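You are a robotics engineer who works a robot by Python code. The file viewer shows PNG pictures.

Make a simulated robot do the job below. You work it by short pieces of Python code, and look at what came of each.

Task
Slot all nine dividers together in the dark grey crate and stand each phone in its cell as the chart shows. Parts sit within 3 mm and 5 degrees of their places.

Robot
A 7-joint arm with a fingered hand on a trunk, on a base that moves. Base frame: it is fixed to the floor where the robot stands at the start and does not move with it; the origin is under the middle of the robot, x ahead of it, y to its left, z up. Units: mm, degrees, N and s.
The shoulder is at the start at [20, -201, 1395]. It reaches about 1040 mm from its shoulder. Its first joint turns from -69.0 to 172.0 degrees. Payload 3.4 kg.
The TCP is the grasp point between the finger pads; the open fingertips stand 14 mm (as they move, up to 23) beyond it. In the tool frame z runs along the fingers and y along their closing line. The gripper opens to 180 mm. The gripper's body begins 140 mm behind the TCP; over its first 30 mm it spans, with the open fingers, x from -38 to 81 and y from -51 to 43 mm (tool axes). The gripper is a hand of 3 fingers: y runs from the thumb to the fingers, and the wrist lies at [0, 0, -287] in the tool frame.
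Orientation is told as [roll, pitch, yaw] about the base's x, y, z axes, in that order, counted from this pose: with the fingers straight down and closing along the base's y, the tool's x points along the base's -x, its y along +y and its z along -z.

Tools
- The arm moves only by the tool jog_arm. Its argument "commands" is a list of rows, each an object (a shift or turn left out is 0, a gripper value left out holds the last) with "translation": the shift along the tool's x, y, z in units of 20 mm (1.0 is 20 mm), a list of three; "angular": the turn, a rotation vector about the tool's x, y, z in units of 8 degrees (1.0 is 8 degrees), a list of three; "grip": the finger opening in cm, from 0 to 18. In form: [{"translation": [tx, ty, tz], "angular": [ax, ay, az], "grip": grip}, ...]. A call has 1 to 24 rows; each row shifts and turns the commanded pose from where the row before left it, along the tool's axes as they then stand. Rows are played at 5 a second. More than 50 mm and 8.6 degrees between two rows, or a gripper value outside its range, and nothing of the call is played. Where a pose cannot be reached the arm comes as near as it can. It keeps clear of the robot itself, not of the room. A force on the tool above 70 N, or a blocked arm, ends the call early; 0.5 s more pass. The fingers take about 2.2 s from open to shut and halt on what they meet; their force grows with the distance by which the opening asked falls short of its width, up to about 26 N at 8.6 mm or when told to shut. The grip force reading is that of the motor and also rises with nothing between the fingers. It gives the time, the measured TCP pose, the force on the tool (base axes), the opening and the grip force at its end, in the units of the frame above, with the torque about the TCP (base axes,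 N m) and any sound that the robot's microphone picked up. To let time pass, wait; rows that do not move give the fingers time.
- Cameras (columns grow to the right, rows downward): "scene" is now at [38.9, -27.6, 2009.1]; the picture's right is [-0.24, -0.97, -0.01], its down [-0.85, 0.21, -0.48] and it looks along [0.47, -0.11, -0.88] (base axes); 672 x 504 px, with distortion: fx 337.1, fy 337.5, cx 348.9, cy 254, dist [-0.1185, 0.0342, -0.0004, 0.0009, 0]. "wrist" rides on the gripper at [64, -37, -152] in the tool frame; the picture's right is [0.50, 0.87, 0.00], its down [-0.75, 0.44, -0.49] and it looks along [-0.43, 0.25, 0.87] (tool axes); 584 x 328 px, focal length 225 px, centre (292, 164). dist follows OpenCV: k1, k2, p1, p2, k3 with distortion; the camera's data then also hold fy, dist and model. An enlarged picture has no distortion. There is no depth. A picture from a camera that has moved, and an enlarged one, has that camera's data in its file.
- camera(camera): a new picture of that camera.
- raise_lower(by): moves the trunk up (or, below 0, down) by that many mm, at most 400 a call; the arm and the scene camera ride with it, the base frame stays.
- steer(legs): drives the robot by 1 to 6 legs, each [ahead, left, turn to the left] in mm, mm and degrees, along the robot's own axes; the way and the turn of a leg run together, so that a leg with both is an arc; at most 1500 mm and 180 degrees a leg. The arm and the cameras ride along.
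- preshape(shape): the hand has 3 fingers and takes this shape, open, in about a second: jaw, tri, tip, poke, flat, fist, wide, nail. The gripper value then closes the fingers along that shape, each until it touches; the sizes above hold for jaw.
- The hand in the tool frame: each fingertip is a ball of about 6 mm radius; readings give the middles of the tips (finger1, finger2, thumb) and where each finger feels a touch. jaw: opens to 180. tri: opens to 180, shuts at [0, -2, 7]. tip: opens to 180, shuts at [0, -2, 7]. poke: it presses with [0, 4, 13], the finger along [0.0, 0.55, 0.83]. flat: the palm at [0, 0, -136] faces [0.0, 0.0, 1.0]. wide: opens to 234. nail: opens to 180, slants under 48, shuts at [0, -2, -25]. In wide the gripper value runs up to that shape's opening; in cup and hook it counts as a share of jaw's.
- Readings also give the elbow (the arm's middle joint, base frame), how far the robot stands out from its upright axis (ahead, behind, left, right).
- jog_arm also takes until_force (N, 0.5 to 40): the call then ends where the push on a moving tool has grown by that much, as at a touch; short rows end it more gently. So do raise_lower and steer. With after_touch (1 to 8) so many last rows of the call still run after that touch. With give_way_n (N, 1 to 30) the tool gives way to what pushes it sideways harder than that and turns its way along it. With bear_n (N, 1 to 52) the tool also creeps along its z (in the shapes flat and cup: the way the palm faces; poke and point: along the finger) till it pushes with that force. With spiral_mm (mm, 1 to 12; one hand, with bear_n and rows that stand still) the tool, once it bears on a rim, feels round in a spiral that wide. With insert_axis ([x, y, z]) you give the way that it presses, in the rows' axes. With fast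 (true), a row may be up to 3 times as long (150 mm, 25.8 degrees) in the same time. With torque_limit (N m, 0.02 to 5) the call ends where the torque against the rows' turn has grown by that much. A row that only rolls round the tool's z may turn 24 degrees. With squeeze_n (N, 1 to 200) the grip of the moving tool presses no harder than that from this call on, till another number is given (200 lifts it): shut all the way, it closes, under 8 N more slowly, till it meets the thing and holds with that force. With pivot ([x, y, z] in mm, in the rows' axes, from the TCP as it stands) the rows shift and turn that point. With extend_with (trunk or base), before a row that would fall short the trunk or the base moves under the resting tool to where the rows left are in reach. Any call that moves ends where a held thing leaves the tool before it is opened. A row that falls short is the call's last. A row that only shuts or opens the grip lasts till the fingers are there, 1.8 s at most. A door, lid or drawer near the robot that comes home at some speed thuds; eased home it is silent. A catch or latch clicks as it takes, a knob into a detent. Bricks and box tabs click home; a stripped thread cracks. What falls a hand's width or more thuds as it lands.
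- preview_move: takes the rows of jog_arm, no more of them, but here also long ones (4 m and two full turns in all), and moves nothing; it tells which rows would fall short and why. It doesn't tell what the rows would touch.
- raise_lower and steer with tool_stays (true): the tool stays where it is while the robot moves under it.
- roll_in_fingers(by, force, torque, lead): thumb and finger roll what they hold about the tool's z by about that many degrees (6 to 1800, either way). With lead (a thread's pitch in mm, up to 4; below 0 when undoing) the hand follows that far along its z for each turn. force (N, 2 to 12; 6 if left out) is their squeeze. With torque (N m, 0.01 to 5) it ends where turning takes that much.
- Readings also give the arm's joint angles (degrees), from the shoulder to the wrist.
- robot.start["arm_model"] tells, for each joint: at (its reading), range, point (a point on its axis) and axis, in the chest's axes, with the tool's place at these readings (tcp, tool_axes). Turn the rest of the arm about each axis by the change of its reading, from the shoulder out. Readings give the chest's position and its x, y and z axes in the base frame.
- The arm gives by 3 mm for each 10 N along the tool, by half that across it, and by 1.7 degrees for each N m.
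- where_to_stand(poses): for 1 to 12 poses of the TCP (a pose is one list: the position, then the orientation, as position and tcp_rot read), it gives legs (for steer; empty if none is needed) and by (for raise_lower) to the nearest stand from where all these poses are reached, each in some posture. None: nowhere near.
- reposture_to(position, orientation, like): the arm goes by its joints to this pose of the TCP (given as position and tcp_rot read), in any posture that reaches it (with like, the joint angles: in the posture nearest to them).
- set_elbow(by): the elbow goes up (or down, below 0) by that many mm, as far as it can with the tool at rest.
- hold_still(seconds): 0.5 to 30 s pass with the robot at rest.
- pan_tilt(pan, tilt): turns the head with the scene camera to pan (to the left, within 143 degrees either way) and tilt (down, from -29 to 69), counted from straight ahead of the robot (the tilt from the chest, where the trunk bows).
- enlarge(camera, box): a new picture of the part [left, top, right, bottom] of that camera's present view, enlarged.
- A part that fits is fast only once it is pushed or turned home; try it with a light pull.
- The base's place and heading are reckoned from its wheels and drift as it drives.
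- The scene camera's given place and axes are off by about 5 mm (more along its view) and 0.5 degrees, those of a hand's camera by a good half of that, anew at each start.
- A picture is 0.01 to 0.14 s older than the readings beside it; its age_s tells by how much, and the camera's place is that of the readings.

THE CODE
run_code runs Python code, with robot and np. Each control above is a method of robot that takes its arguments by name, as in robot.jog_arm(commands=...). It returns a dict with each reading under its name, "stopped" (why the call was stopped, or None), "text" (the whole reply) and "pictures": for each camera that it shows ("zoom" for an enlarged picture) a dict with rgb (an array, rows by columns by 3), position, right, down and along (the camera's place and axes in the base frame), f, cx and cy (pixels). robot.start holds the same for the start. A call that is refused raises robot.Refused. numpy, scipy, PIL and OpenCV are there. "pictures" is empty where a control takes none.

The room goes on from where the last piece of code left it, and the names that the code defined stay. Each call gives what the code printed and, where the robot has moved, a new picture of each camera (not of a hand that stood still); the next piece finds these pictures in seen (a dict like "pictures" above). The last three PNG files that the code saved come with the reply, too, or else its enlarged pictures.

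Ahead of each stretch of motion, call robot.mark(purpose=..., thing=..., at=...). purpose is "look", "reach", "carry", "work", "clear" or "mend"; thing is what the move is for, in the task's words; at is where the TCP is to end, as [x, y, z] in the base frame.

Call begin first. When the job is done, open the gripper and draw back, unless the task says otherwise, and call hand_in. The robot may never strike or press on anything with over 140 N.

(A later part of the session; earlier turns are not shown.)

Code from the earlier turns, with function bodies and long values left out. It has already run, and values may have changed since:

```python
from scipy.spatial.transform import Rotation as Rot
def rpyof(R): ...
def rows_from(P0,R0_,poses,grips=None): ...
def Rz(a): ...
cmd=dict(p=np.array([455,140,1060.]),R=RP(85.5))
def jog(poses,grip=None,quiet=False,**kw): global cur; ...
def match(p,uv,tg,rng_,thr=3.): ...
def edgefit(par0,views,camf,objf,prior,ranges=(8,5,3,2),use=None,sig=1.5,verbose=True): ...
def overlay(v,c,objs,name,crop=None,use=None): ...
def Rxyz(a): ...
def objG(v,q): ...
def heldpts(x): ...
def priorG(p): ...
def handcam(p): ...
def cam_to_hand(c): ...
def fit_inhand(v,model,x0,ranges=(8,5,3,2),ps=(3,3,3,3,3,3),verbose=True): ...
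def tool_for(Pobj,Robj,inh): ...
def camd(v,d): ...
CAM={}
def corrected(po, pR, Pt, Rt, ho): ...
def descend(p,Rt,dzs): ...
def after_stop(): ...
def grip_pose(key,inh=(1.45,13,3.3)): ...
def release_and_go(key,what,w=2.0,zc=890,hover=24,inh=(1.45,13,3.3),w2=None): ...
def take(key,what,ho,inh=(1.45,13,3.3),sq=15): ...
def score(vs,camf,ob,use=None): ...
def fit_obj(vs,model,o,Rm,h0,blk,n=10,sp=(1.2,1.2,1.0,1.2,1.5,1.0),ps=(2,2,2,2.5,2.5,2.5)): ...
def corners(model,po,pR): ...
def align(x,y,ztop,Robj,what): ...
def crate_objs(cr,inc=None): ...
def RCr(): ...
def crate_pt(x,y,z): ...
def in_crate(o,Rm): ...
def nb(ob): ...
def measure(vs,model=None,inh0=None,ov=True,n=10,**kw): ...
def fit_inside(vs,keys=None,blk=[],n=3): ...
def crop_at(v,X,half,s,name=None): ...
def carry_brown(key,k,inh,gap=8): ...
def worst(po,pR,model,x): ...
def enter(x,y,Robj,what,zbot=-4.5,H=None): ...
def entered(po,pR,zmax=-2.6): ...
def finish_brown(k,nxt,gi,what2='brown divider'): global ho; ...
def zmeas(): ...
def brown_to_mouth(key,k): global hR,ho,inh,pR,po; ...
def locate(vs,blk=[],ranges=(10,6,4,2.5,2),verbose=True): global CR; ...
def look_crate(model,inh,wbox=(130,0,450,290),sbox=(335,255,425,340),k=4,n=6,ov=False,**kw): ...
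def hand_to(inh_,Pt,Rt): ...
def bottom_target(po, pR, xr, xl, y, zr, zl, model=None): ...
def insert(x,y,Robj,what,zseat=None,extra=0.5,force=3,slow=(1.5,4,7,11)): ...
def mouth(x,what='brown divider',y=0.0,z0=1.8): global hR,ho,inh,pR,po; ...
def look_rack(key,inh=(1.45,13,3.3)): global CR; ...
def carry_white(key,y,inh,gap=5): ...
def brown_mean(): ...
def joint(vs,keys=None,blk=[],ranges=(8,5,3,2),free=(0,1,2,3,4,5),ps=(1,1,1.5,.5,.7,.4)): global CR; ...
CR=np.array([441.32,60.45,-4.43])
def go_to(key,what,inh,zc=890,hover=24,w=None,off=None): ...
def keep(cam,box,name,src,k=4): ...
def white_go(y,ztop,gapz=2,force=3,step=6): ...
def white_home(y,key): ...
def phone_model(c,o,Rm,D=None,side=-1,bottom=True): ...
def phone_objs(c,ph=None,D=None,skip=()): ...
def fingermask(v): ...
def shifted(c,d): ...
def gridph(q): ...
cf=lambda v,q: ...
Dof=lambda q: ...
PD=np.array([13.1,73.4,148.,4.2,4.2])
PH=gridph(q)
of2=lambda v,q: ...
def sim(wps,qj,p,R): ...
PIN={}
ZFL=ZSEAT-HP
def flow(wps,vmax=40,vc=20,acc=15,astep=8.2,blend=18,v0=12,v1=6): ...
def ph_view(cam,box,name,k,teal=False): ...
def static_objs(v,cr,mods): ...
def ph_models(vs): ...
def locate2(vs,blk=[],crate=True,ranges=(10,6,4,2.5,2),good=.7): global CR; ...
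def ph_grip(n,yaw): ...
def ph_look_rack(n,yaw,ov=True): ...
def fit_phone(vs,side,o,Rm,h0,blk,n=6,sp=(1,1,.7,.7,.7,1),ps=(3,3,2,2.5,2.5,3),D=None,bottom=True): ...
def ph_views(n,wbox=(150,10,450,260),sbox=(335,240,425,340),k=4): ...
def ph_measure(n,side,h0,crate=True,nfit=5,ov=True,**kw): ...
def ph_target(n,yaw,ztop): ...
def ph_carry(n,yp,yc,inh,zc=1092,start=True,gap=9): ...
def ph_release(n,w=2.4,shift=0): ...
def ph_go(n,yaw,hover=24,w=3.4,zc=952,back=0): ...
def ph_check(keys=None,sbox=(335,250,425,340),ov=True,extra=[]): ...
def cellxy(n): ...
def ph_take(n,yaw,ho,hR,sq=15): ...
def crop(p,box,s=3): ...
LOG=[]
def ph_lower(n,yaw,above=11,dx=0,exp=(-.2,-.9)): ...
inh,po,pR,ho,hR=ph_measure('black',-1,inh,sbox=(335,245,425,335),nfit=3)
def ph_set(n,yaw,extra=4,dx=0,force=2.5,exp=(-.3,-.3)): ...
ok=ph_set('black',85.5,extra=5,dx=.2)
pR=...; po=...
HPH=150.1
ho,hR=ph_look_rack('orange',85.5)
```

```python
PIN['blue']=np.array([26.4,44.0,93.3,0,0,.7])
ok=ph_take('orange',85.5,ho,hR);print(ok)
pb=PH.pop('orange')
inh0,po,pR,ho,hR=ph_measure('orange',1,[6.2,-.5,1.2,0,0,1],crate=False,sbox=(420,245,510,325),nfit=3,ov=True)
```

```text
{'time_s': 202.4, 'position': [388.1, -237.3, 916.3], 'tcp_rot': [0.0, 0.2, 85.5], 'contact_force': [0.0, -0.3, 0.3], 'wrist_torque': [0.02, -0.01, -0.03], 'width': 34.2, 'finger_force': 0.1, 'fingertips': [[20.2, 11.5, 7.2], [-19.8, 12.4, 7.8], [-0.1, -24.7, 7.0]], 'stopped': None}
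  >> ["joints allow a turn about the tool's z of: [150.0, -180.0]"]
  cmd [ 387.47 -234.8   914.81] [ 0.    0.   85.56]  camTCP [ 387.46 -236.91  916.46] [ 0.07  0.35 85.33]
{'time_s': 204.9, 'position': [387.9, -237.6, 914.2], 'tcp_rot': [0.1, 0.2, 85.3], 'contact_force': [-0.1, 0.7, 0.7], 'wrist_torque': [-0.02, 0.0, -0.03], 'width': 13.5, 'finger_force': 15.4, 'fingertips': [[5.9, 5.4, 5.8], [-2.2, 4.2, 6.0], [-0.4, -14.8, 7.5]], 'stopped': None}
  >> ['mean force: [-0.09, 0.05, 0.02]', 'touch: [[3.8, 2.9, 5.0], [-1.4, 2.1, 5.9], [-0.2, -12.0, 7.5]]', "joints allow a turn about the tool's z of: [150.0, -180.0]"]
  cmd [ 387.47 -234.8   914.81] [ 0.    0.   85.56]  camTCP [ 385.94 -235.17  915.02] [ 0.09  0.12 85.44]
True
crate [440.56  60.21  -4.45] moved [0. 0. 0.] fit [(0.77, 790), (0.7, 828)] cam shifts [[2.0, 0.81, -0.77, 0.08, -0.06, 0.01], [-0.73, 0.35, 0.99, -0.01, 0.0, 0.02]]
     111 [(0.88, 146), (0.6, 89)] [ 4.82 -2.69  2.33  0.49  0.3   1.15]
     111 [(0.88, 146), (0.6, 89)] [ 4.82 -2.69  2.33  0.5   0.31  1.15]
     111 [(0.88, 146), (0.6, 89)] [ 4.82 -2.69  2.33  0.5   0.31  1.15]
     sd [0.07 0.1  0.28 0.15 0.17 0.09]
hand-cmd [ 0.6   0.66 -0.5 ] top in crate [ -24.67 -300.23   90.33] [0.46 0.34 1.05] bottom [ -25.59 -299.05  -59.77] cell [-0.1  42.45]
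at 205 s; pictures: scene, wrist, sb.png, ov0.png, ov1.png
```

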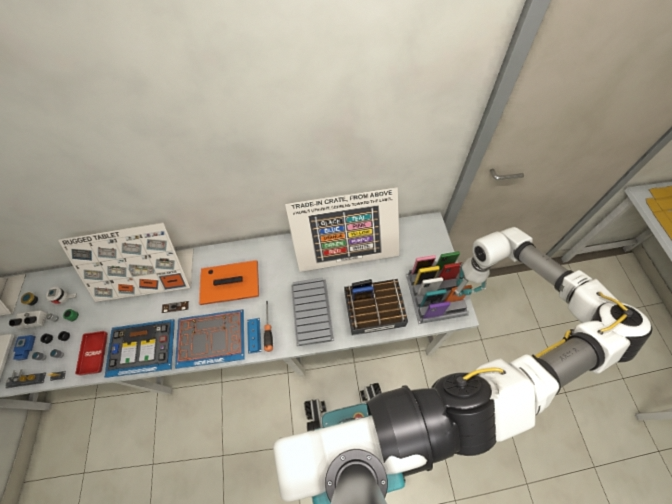

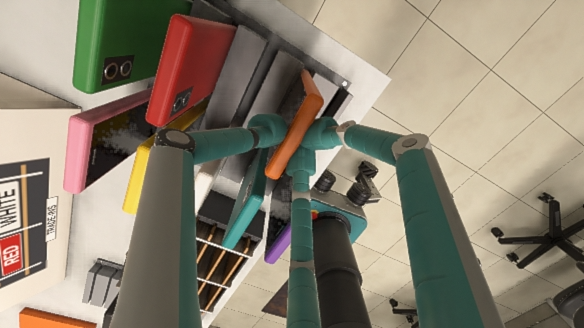

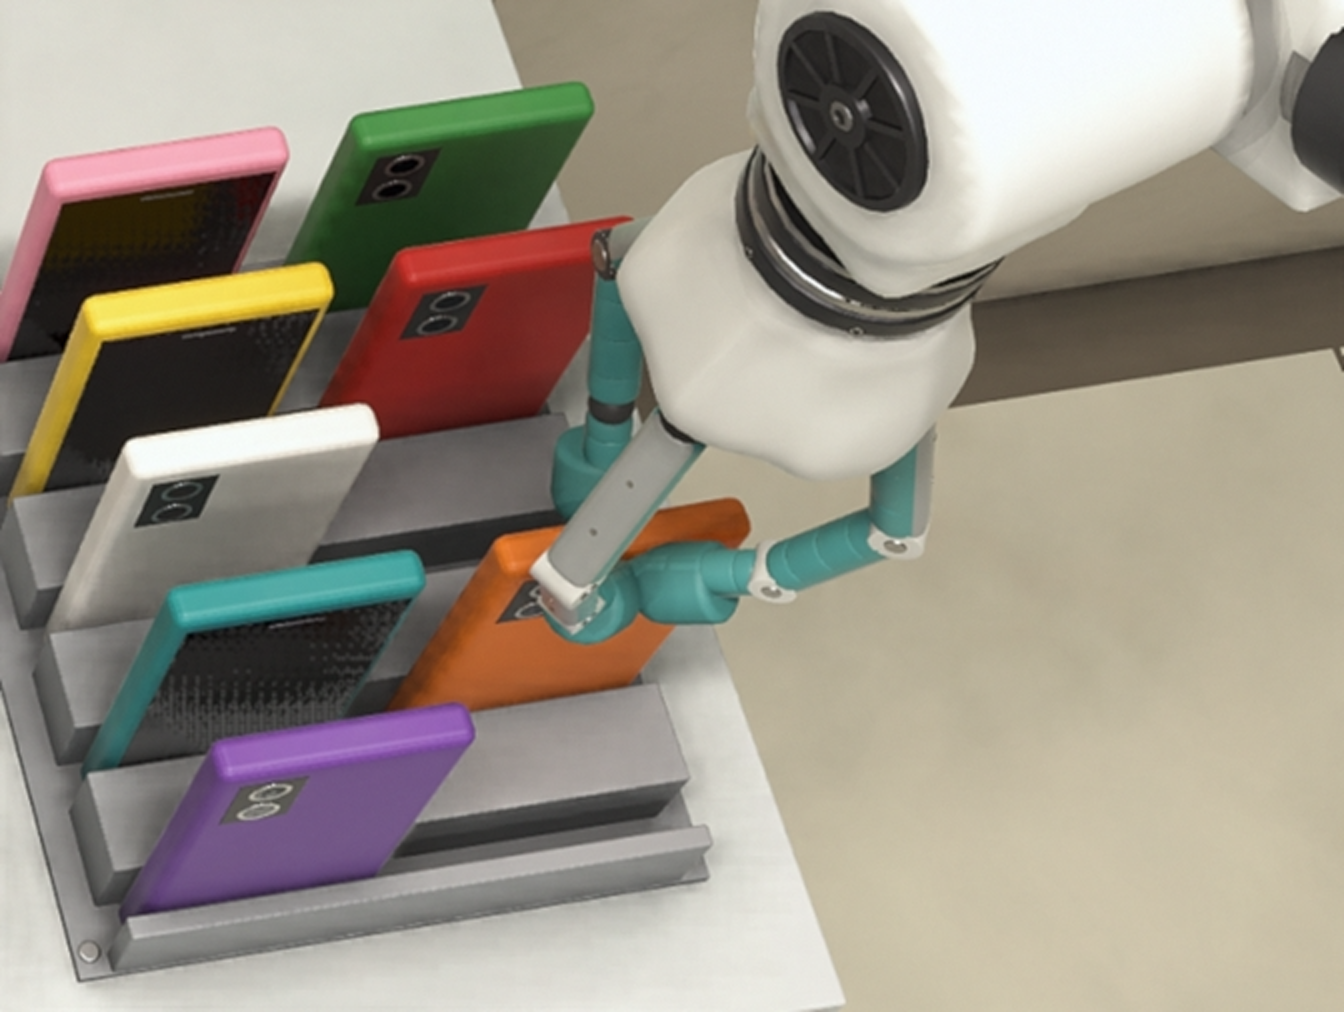

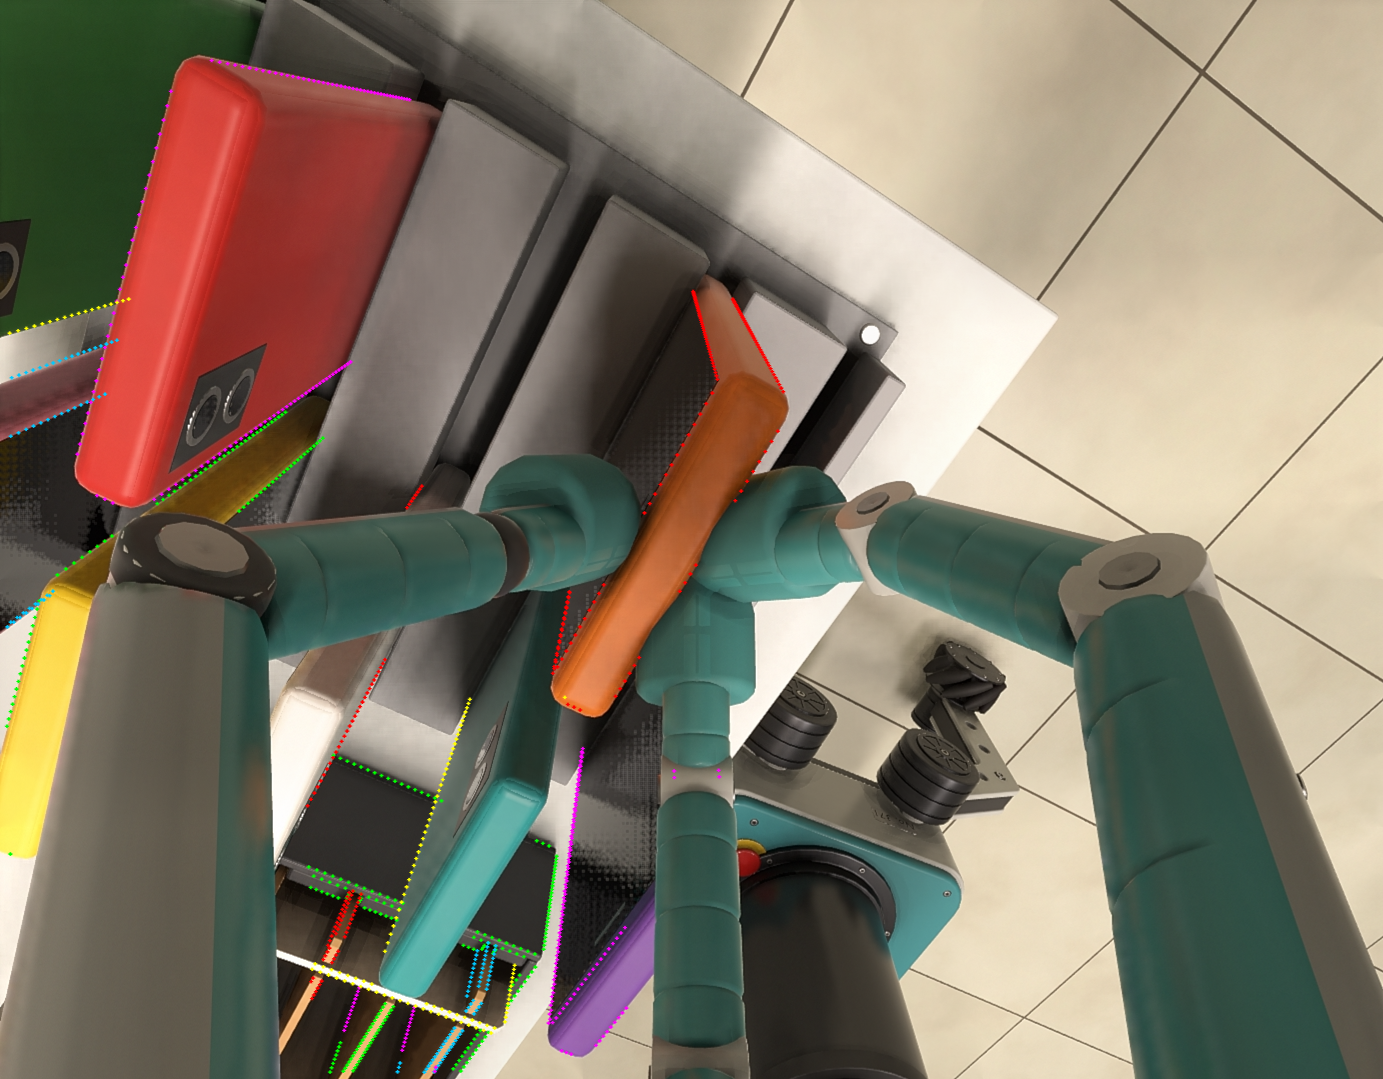

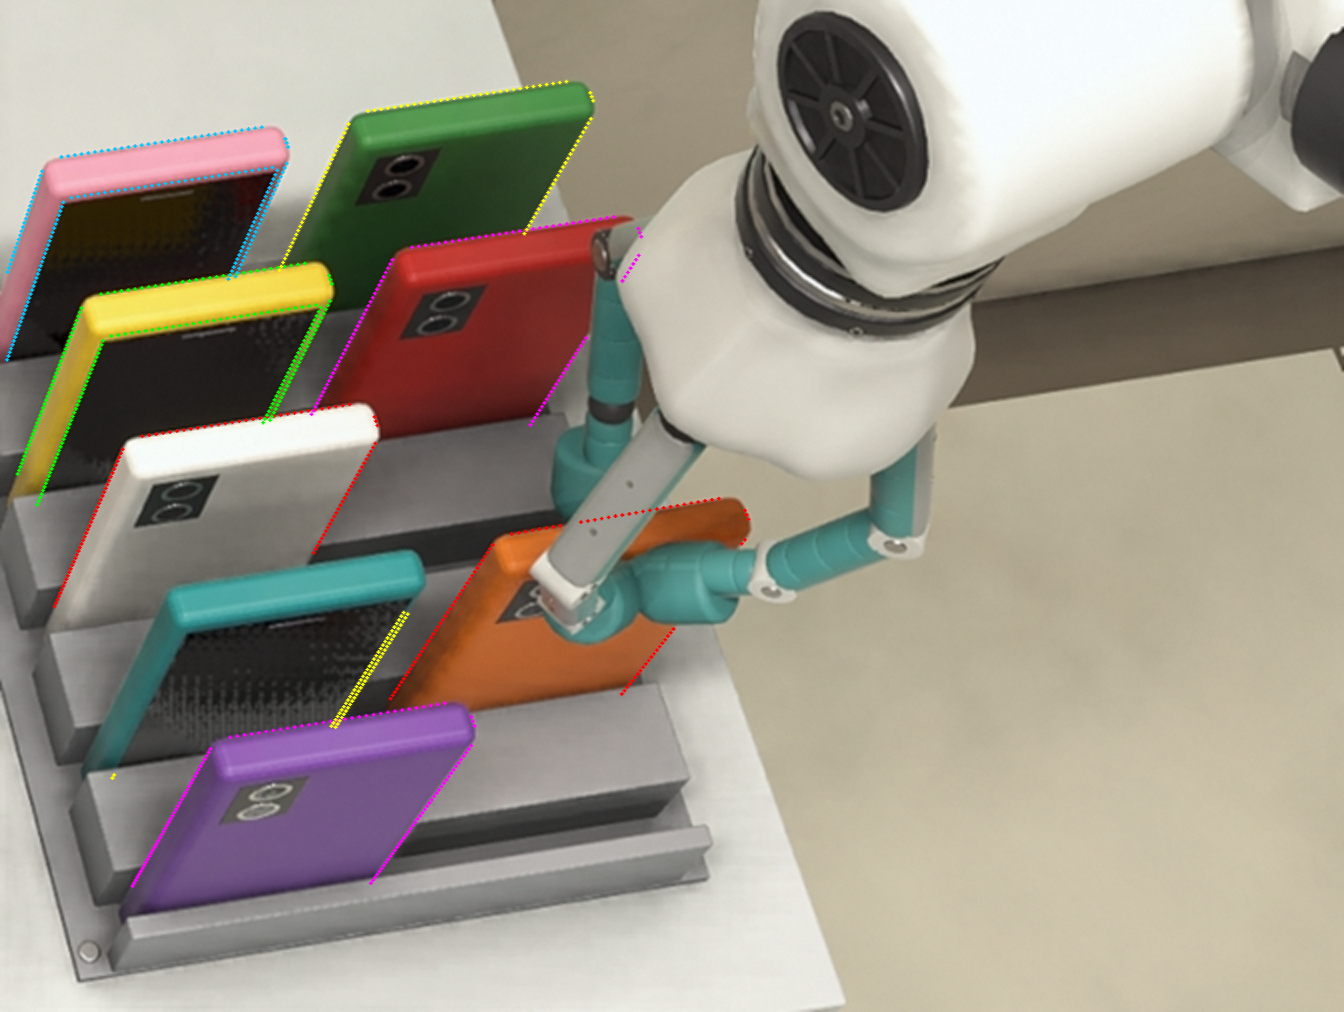

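```python
def ph_flip_path(n,yp,yc,inh,foot=935.):
    PH.pop(n,None);inh=np.array(inh,float)
    Pt,Rt_=ph_target(n,yc,foot+HPH);pt,Rt=tool_for(Pt,Rt_,inh)
    p0,R0c=cmd['p'].copy(),cmd['R'];dz=pt[2]-p0[2]
    zf=np.r_[np.array([5,16,38,72,110,143,163,170])/170,np.ones(16)]
    s=np.clip((np.arange(1,25)-6.6)/17.4,0,1);s=(1-np.cos(np.pi*s))/2
    y0=rpyof(R0c)[2]%360;y1=rpyof(Rt)[2]%360;tot=abs(y1-y0);sg=np.sign(y1-y0)
    ang=np.cumsum(np.r_[0,0,2.5,7,np.full(18,8.52),7.5,4]);ang=ang*min(1,tot/ang[-1])
    tilt=Rot.from_matrix((Rz(sg*tot)@R0c).T@Rt).as_rotvec()
    ps=[(np.r_[p0[:2]+(pt-p0)[:2]*s[i],p0[2]+dz*zf[i]],Rz(sg*ang[i])@R0c@Rot.from_rotvec(tilt*s[i]).as_matrix()) for i in range(24)]
    rows=rows_from(p0,R0c,ps);print('max turn',max(np.linalg.norm(r_['angular']) for r_ in rows)*8,'max step',max(np.linalg.norm(r_['translation']) for r_ in rows)*20,'left to turn',tot-ang[-1])
    t=robot.preview_move(commands=rows)['text'].split('\n')[0];print(t)
    robot.mark(purpose='carry',thing=n+' phone',at=(pt-[0,0,foot-ZFL]).round(1).tolist())
    return ps if 'every row' in t else None
inh=np.array([5.6,-2.7,2.0,.6,.3,2.])
ps=ph_flip_path('orange',85.5,265.5,inh)
print(np.array([np.r_[p,rpyof(R)[2]%360] for p,R in ps]).round().tolist())
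r=jog(ps)
inh,po,pR,ho,hR=ph_measure('orange',1,inh,sbox=(330,230,430,335))
```

```text
max turn 8.520362533102478 max step 37.604054178355 left to turn 3.6274106000567485
every row is in reach
[[387.0, -235.0, 920.0, 86.0], [387.0, -235.0, 931.0, 86.0], [387.0, -235.0, 952.0, 88.0], [387.0, -235.0, 986.0, 95.0], [387.0, -235.0, 1024.0, 104.0], [387.0, -235.0, 1056.0, 112.0], [388.0, -234.0, 1076.0, 121.0], [388.0, -229.0, 1083.0, 129.0], [390.0, -219.0, 1083.0, 138.0], [393.0, -204.0, 1083.0, 146.0], [397.0, -185.0, 1083.0, 155.0], [401.0, -162.0, 1083.0, 163.0], [406.0, -135.0, 1083.0, 172.0], [411.0, -107.0, 1083.0, 180.0], [417.0, -77.0, 1083.0, 189.0], [422.0, -47.0, 1083.0, 197.0], [428.0, -17.0, 1083.0, 206.0], [433.0, 10.0, 1083.0, 214.0], [437.0, 36.0, 1083.0, 223.0], [441.0, 58.0, 1083.0, 231.0], [445.0, 75.0, 1083.0, 240.0], [447.0, 88.0, 1083.0, 248.0], [449.0, 97.0, 1083.0, 256.0], [449.0, 99.0, 1083.0, 260.0]]
{'time_s': 210.4, 'position': [450.0, 98.5, 1084.6], 'tcp_rot': [-0.5, 0.6, -100.1], 'contact_force': [-0.3, 0.0, -2.1], 'wrist_torque': [0.02, -0.02, 0.06], 'width': 14.0, 'finger_force': 15.0, 'fingertips': [[7.3, 3.0, 4.9], [-2.0, 2.8, 6.1], [-0.4, -16.6, 7.6]], 'stopped': None}
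  >> ['touch: [[5.1, 0.3, 5.6], [-0.4, -0.4, 6.7], [0.1, -14.2, 6.5]]', "joints allow a turn about the tool's z of: [290.0, -50.0]"]
  cmd [ 449.01   99.25 1083.04] [  -0.32    0.59 -100.08]  camTCP [ 450.     98.92 1084.7 ] [  -0.6     0.56 -100.18]
crate [440.79  60.28  -4.45] moved [ 0.23  0.07 -0.  ] fit [(0.76, 2460), (0.78, 3133)] cam shifts [[-1.04, 0.1, -0.89, -0.04, -0.03, -0.01], [0.03, -0.42, -0.79, 0.01, 0.0, 0.0]]
     204 [(0.74, 192), (0.77, 257)] [ 6.21 -3.01  6.73  1.71  0.37  3.96]
     179 [(0.86, 101), (0.78, 256)] [ 6.79 -3.04  1.68  1.85  0.73  3.76]
     179 [(0.85, 101), (0.78, 256)] [ 6.79 -3.04  1.64  1.86  0.74  3.77]
     sd [0.1  0.08 0.32 0.05 0.05 0.11]
hand-cmd [ 0.03 -0.34  0.84] top in crate [ -0.6   42.7  264.38] [  1.14  -0.15 178.22] bottom [ -1.07  39.73 114.31] cell [-0.1  42.45]
at 210 s; pictures: scene, wrist, sb.png, ov0.png, ov1.png
```

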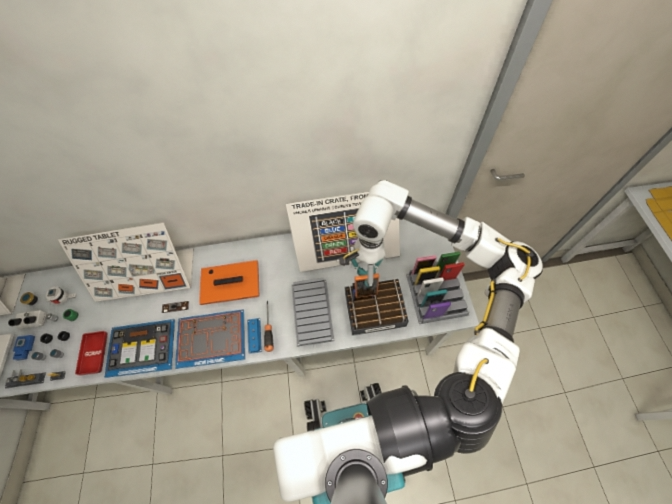

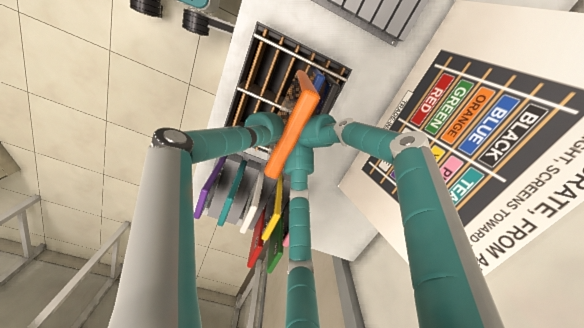

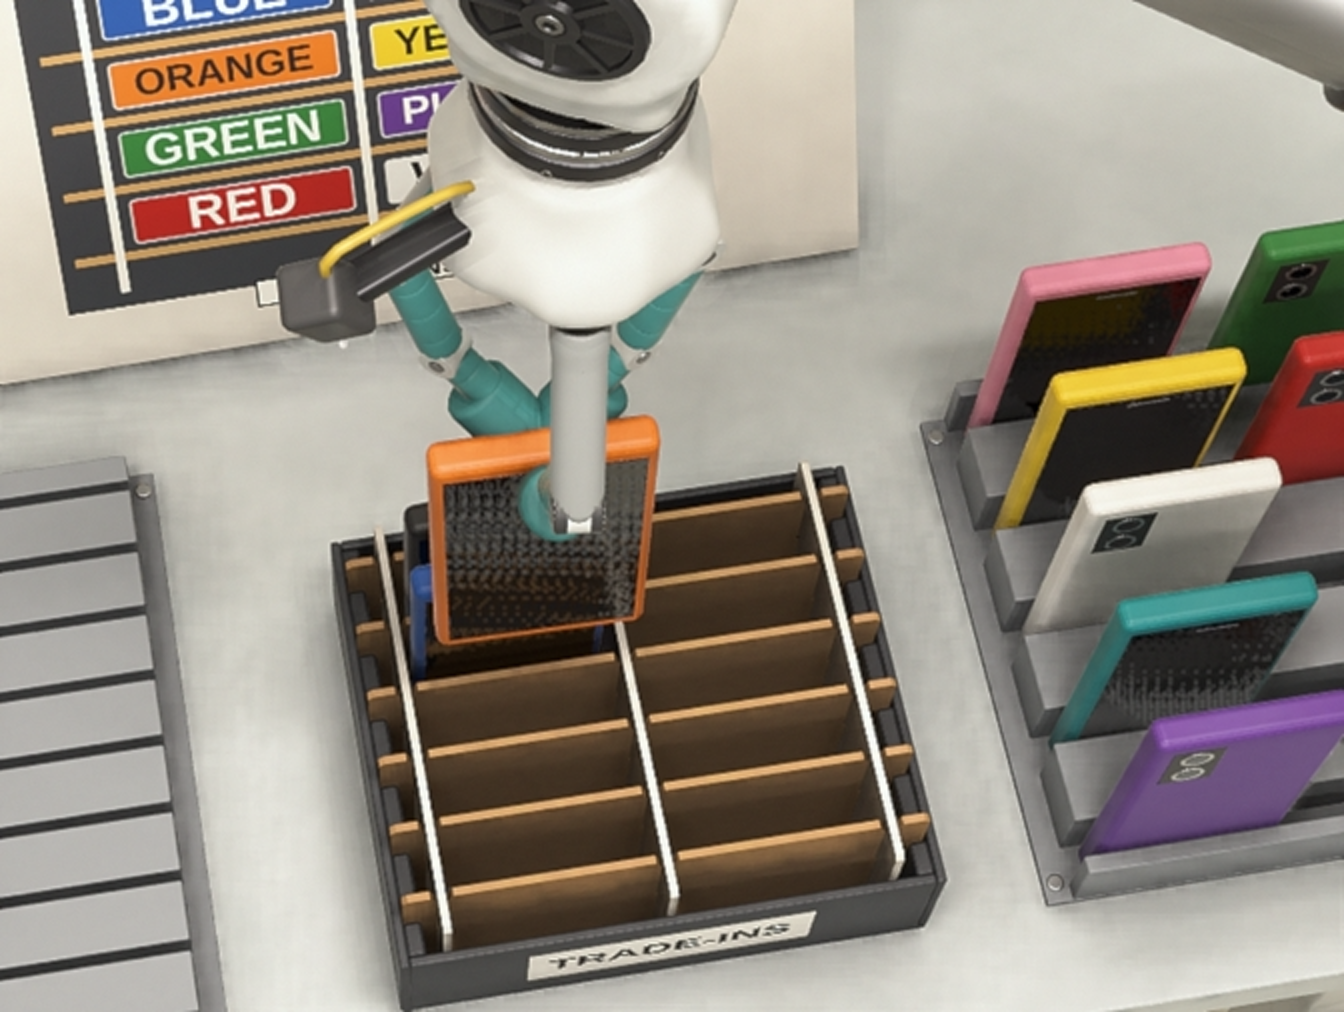

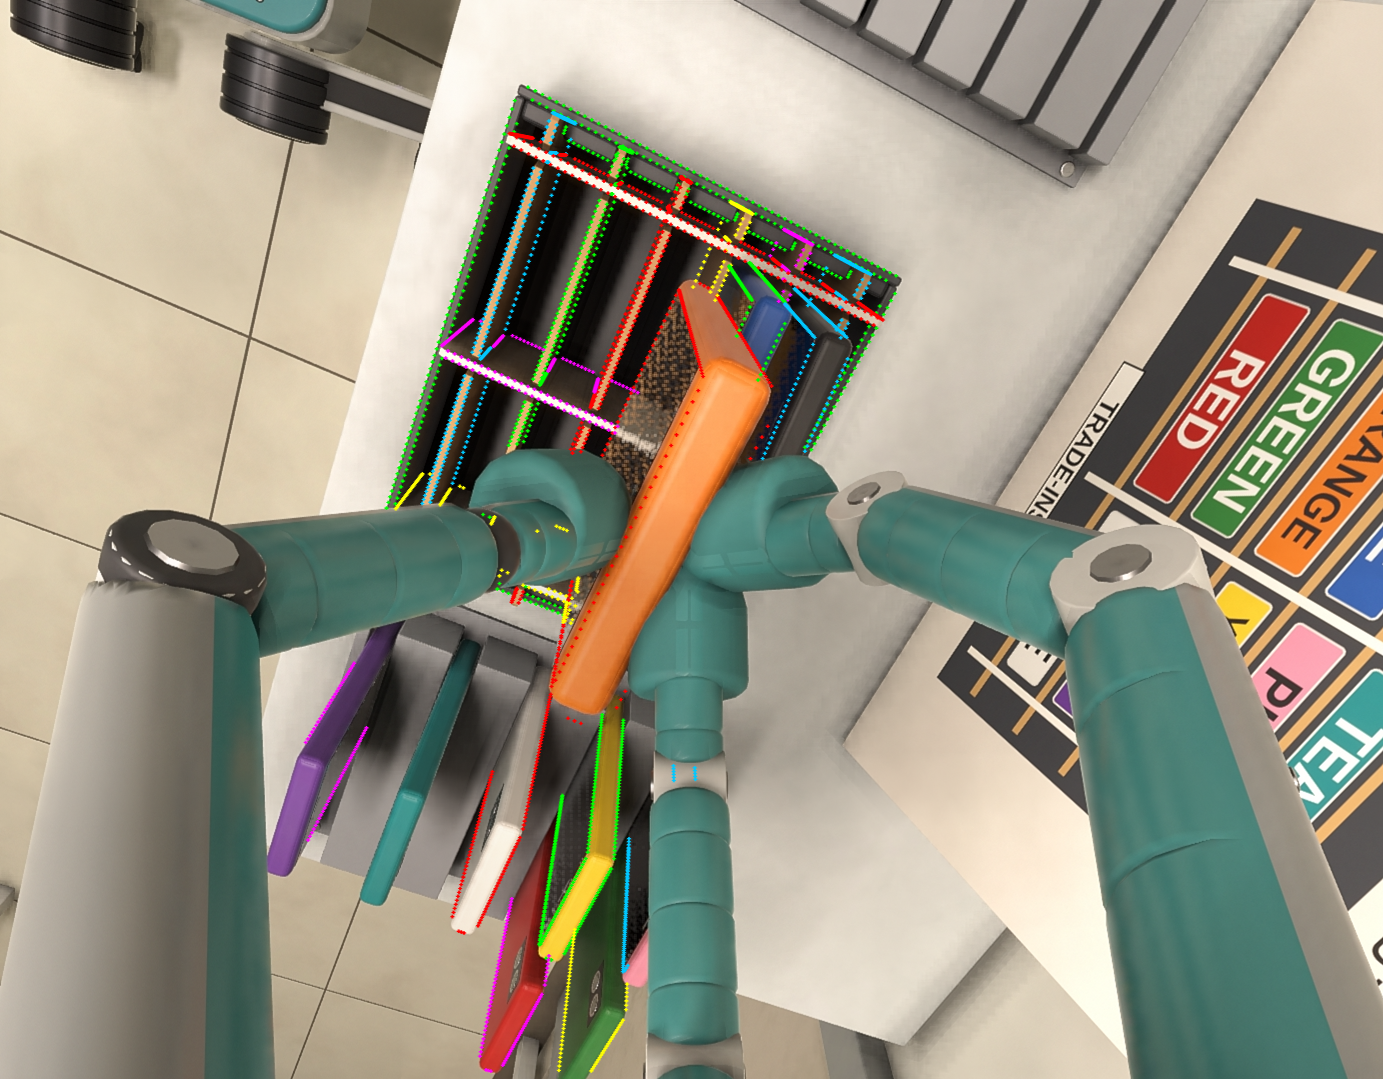

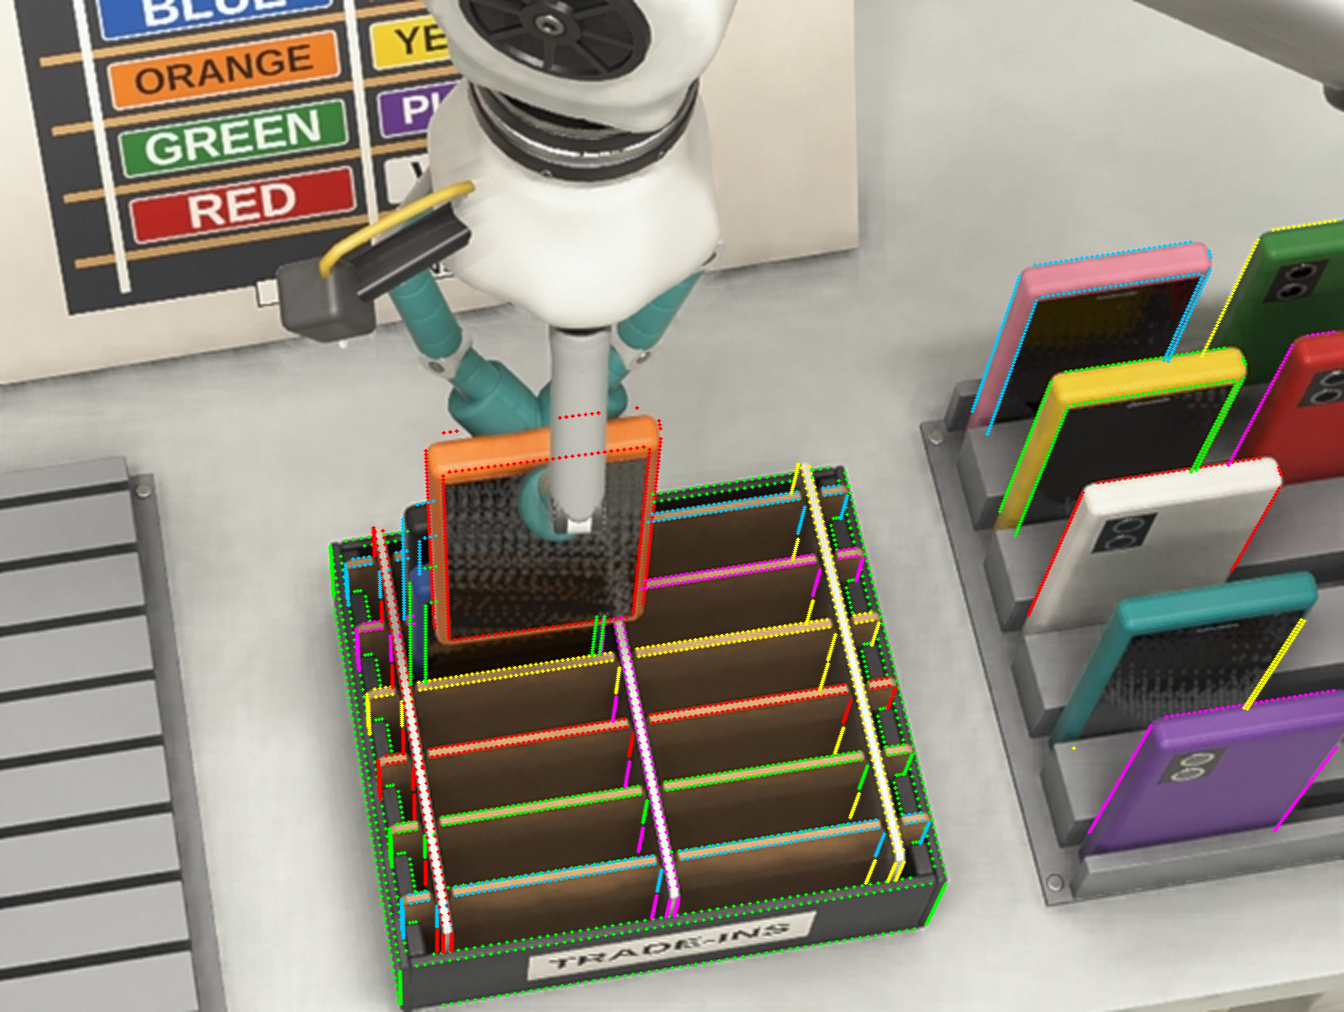

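```python
def phone_model(c,o,Rm,D=None,side=-1,bottom=True):
    T,Wd,H,r,s=PD if D is None else D
    cl=Rm.T@(c-o);hx,hy=T/2-r,Wd/2-r;z0,z1=-H+r,-r;E=[];ex,ey,ez=np.eye(3);m=1.0;raw=[]
    for a in(-1,1):
        for b in(-1,1): raw.append((np.array([a*hx,b*hy,z0+m]),np.array([a*hx,b*hy,z1-m]),a*ex,b*ey))
    for z,b in((z1,1),(z0,-1)):
        if b<0 and not bottom: continue
        for a in(-1,1):
            raw.append((np.array([a*hx,-hy+m,z]),np.array([a*hx,hy-m,z]),a*ex,b*ez))
            raw.append((np.array([-hx+.3,a*hy,z]),np.array([hx-.3,a*hy,z]),a*ey,b*ez))
    for A,B,n1,n2 in raw:
        d=cl-A;d1,d2=d@n1,d@n2;L=np.hypot(d1,d2);ph=np.arctan2(d2,d1);al=np.arccos(min(1,r/L))
        cand=[(ph+sg*al-np.pi/4+np.pi)%(2*np.pi)-np.pi for sg in(-1,1)];t=min(cand,key=abs)
        vis=abs(t)<=np.pi/4+1e-3;t=np.clip(t,-np.pi/4,np.pi/4)+np.pi/4;n=np.cos(t)*n1+np.sin(t)*n2
        u=cl-(A+B)/2;u=u/np.linalg.norm(u)*(1 if vis else -1)
        E.append((A+r*n,B+r*n,u,u))
    if side:
        x=side*(T/2+.05);n=side*ex;w=cl-[x,0,-20];u=n if w@n>.05*np.linalg.norm(cl) else -w/np.linalg.norm(w);y=Wd/2-s
        E+=[(np.array([x,-y+1,-s]),np.array([x,y-1,-s]),u,u),(np.array([x,-y,-s-1]),np.array([x,-y,-H+s+1]),u,u),(np.array([x,y,-s-1]),np.array([x,y,-H+s+1]),u,u)]
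    k=.45*r
    return (E,[([-T/2+k,-Wd/2+k,-H+k],[T/2-k,Wd/2-k,-k])])
def ph_refit(n,side,h0,nfit=5):
    vs=['wb','sb'];mods=ph_models(vs);o,Rm=cam_to_hand(CAM['wb']);st=nb(static_objs('wb',CR,mods))
    h,M=fit_phone(vs,side,o,Rm,h0,st,n=nfit);po,pR=o+Rm@h[:3],Rm@Rxyz(h[3:])
    print('hand-cmd',o-cmd['p'],'top in crate',*in_crate(po,pR),'bottom',in_crate(po+pR@[0,0,-HPH],pR)[0],'cell',cellxy(n))
    for i,v in enumerate(vs):overlay(v,CAM[v],[(M[v],po,pR)]+st,'ov%d'%i)
    return h,po,pR,o,Rm
inh,po,pR,ho,hR=ph_refit('orange',1,[6.8,-3,1.7,1.8,.7,3.8])
```

```text
226 [(0.84, 189), (0.78, 256)] [ 6.87 -3.1   1.66  1.89  0.77  3.78]
     226 [(0.84, 189), (0.78, 256)] [ 6.87 -3.1   1.65  1.89  0.77  3.78]
     226 [(0.84, 189), (0.78, 256)] [ 6.87 -3.1   1.66  1.89  0.77  3.78]
     sd [0.07 0.08 0.3  0.05 0.04 0.08]
hand-cmd [ 0.03 -0.34  0.84] top in crate [ -1.29  42.91 259.32] [  1.33   0.25 178.04] bottom [ -0.76  39.42 109.26] cell [-0.1  42.45]
at 210 s; pictures: ov0.png, ov1.png
```

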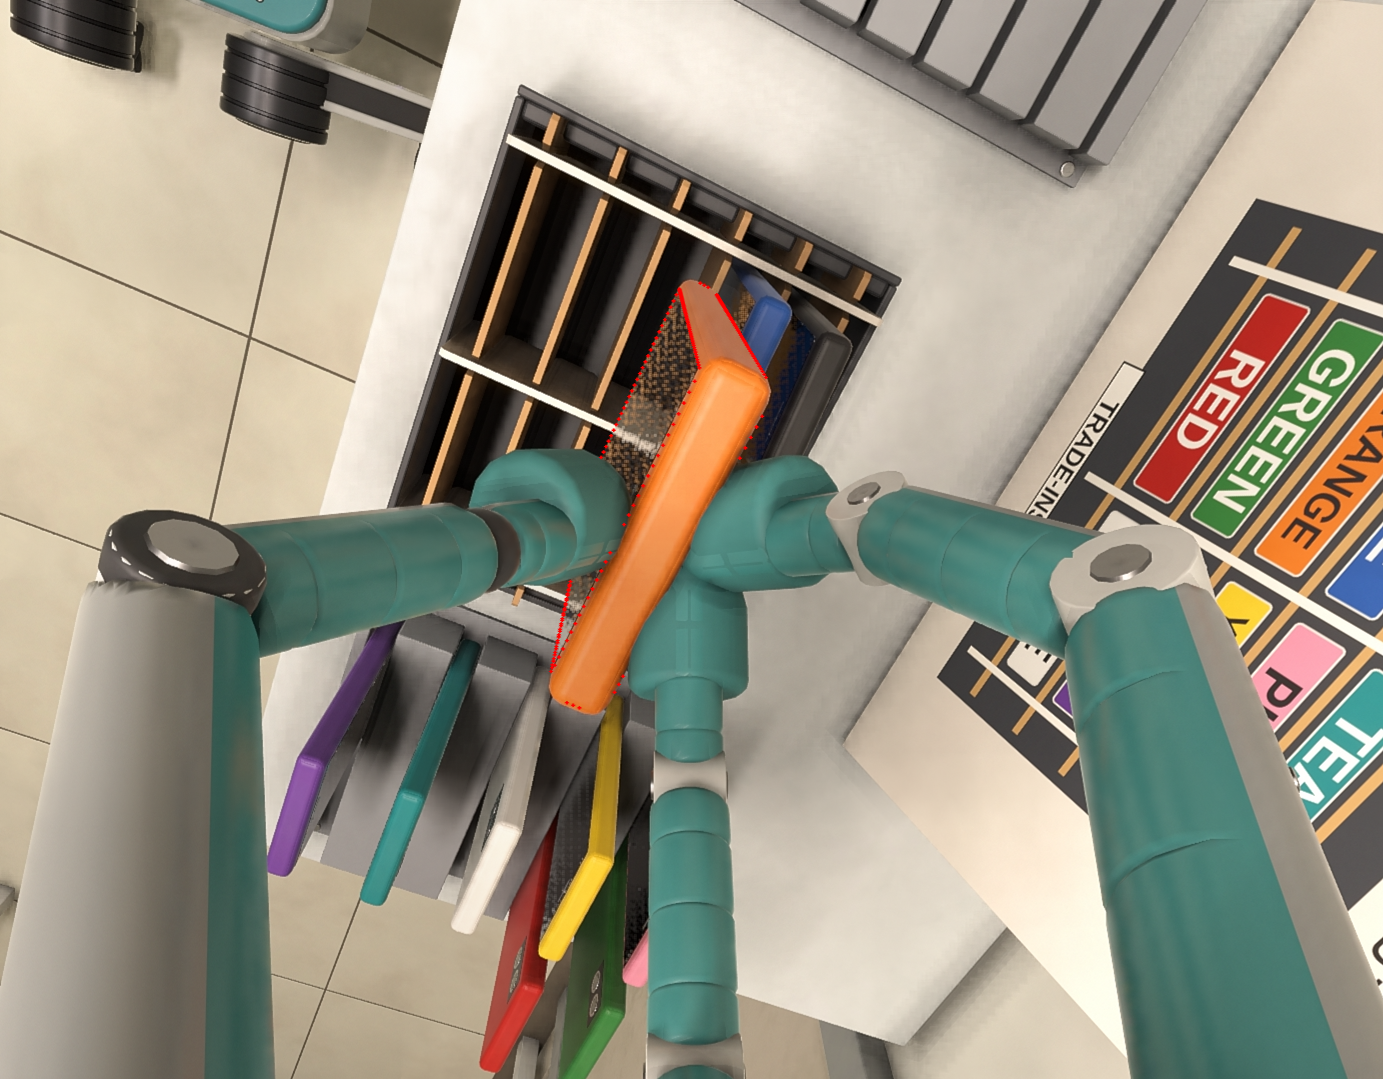

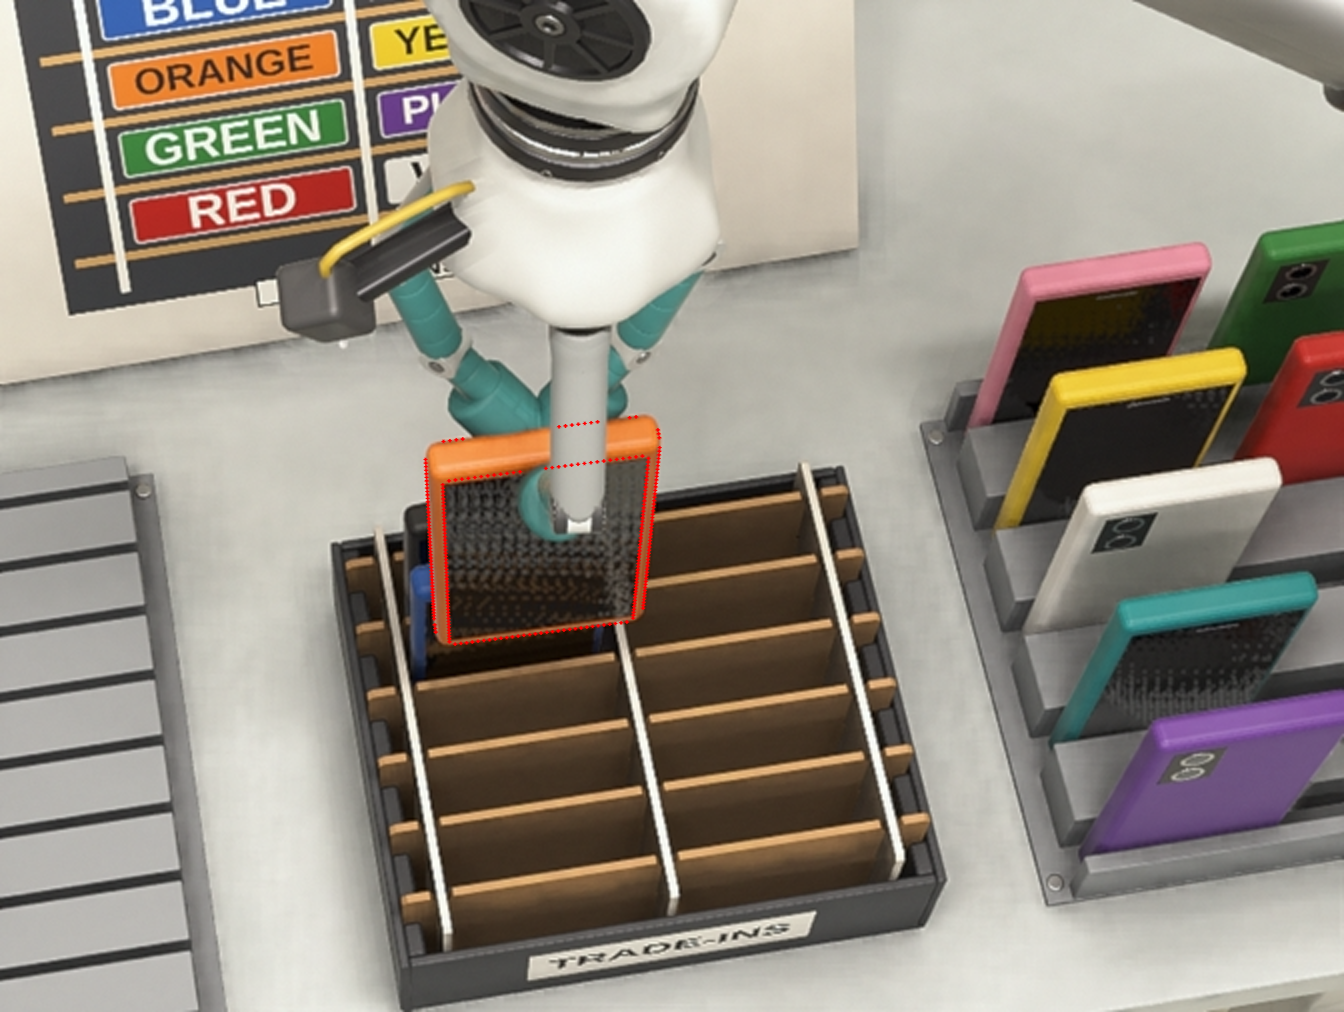

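```python
def ph_lower(n,yaw,above=11,dx=0,dy=0,dyaw=0,exp=(-.2,-.5)):
    Pt,Rt_=ph_target(n,yaw,po[2]);Pt=Pt+RCr()@[dx,dy,0];Rt_=Rt_@Rz(dyaw)
    p1,R1=corrected(po,pR,Pt,Rt_,ho);off=(ho-cmd['p'])[:2];p1[:2]+=.7*(off-exp)
    D=po[2]-(ZFL+HPH+above);print('shift',p1-cmd['p'],rpyof(R1),D)
    robot.mark(purpose='carry',thing=n+' phone',at=(p1-[0,0,D+above]).round(1).tolist())
    fr=np.array([.015,.06,.16,.31,.48,.65,.81,.93,1.]) if D<110 else np.array([.02,.08,.19,.32,.43,.52,.6,.69,.79,.89,.96,1.])
    return jog(descend(p1,R1,fr*D))
r=ph_lower('orange',265.5,dy=.4,dyaw=-.7)
inh,po,pR,ho,hR=ph_measure('orange',1,inh,sbox=(335,245,425,335),nfit=3);LOG.append(('orange',ho-cmd['p']))
```

```text
shift [ 1.44  0.13 -0.11] [ -0.65   1.9  -98.82] 154.93905834047916
{'time_s': 214.2, 'position': [448.5, 98.1, 927.8], 'tcp_rot': [-0.5, 1.8, -99.0], 'contact_force': [-0.4, 0.0, -2.6], 'wrist_torque': [0.0, -0.03, 0.0], 'width': 14.8, 'finger_force': 14.9, 'fingertips': [[8.3, 2.0, 5.6], [-1.3, 2.3, 5.3], [-0.4, -16.6, 7.6]], 'stopped': None}
  >> ['touch: [[5.5, 0.2, 5.1], [-1.4, -0.3, 7.8], [-0.4, -14.3, 7.8]]', "joints allow a turn about the tool's z of: [310.0, -50.0]"]
  cmd [450.44  99.38 927.99] [ -0.65   1.9  -98.82]  camTCP [450.13  97.41 927.68] [ -0.44   1.81 -98.91]
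crate [440.93  60.11  -4.46] moved [ 0.14 -0.16 -0.01] fit [(0.77, 1815), (0.71, 2981)] cam shifts [[-2.72, -0.08, 1.05, 0.01, -0.03, 0.0], [0.11, -0.48, -0.77, 0.01, 0.0, 0.0]]
     154 [(0.87, 149), (0.71, 167)] [ 7.39 -3.56  0.96  2.17  0.33  6.34]
     153 [(0.87, 149), (0.71, 167)] [ 7.36 -3.56  1.09  2.15  0.26  6.37]
     153 [(0.87, 150), (0.71, 167)] [ 7.37 -3.57  1.11  2.15  0.26  6.37]
     sd [0.1  0.1  0.55 0.08 0.13 0.08]
hand-cmd [-2.94 -2.02  0.74] top in crate [ -3.43  41.74 103.54] [   0.31    0.13 -178.11] bottom [ -3.07  40.93 -46.56] cell [-0.1  42.45]
at 214 s; pictures: scene, wrist, sb.png, ov0.png, ov1.png
```

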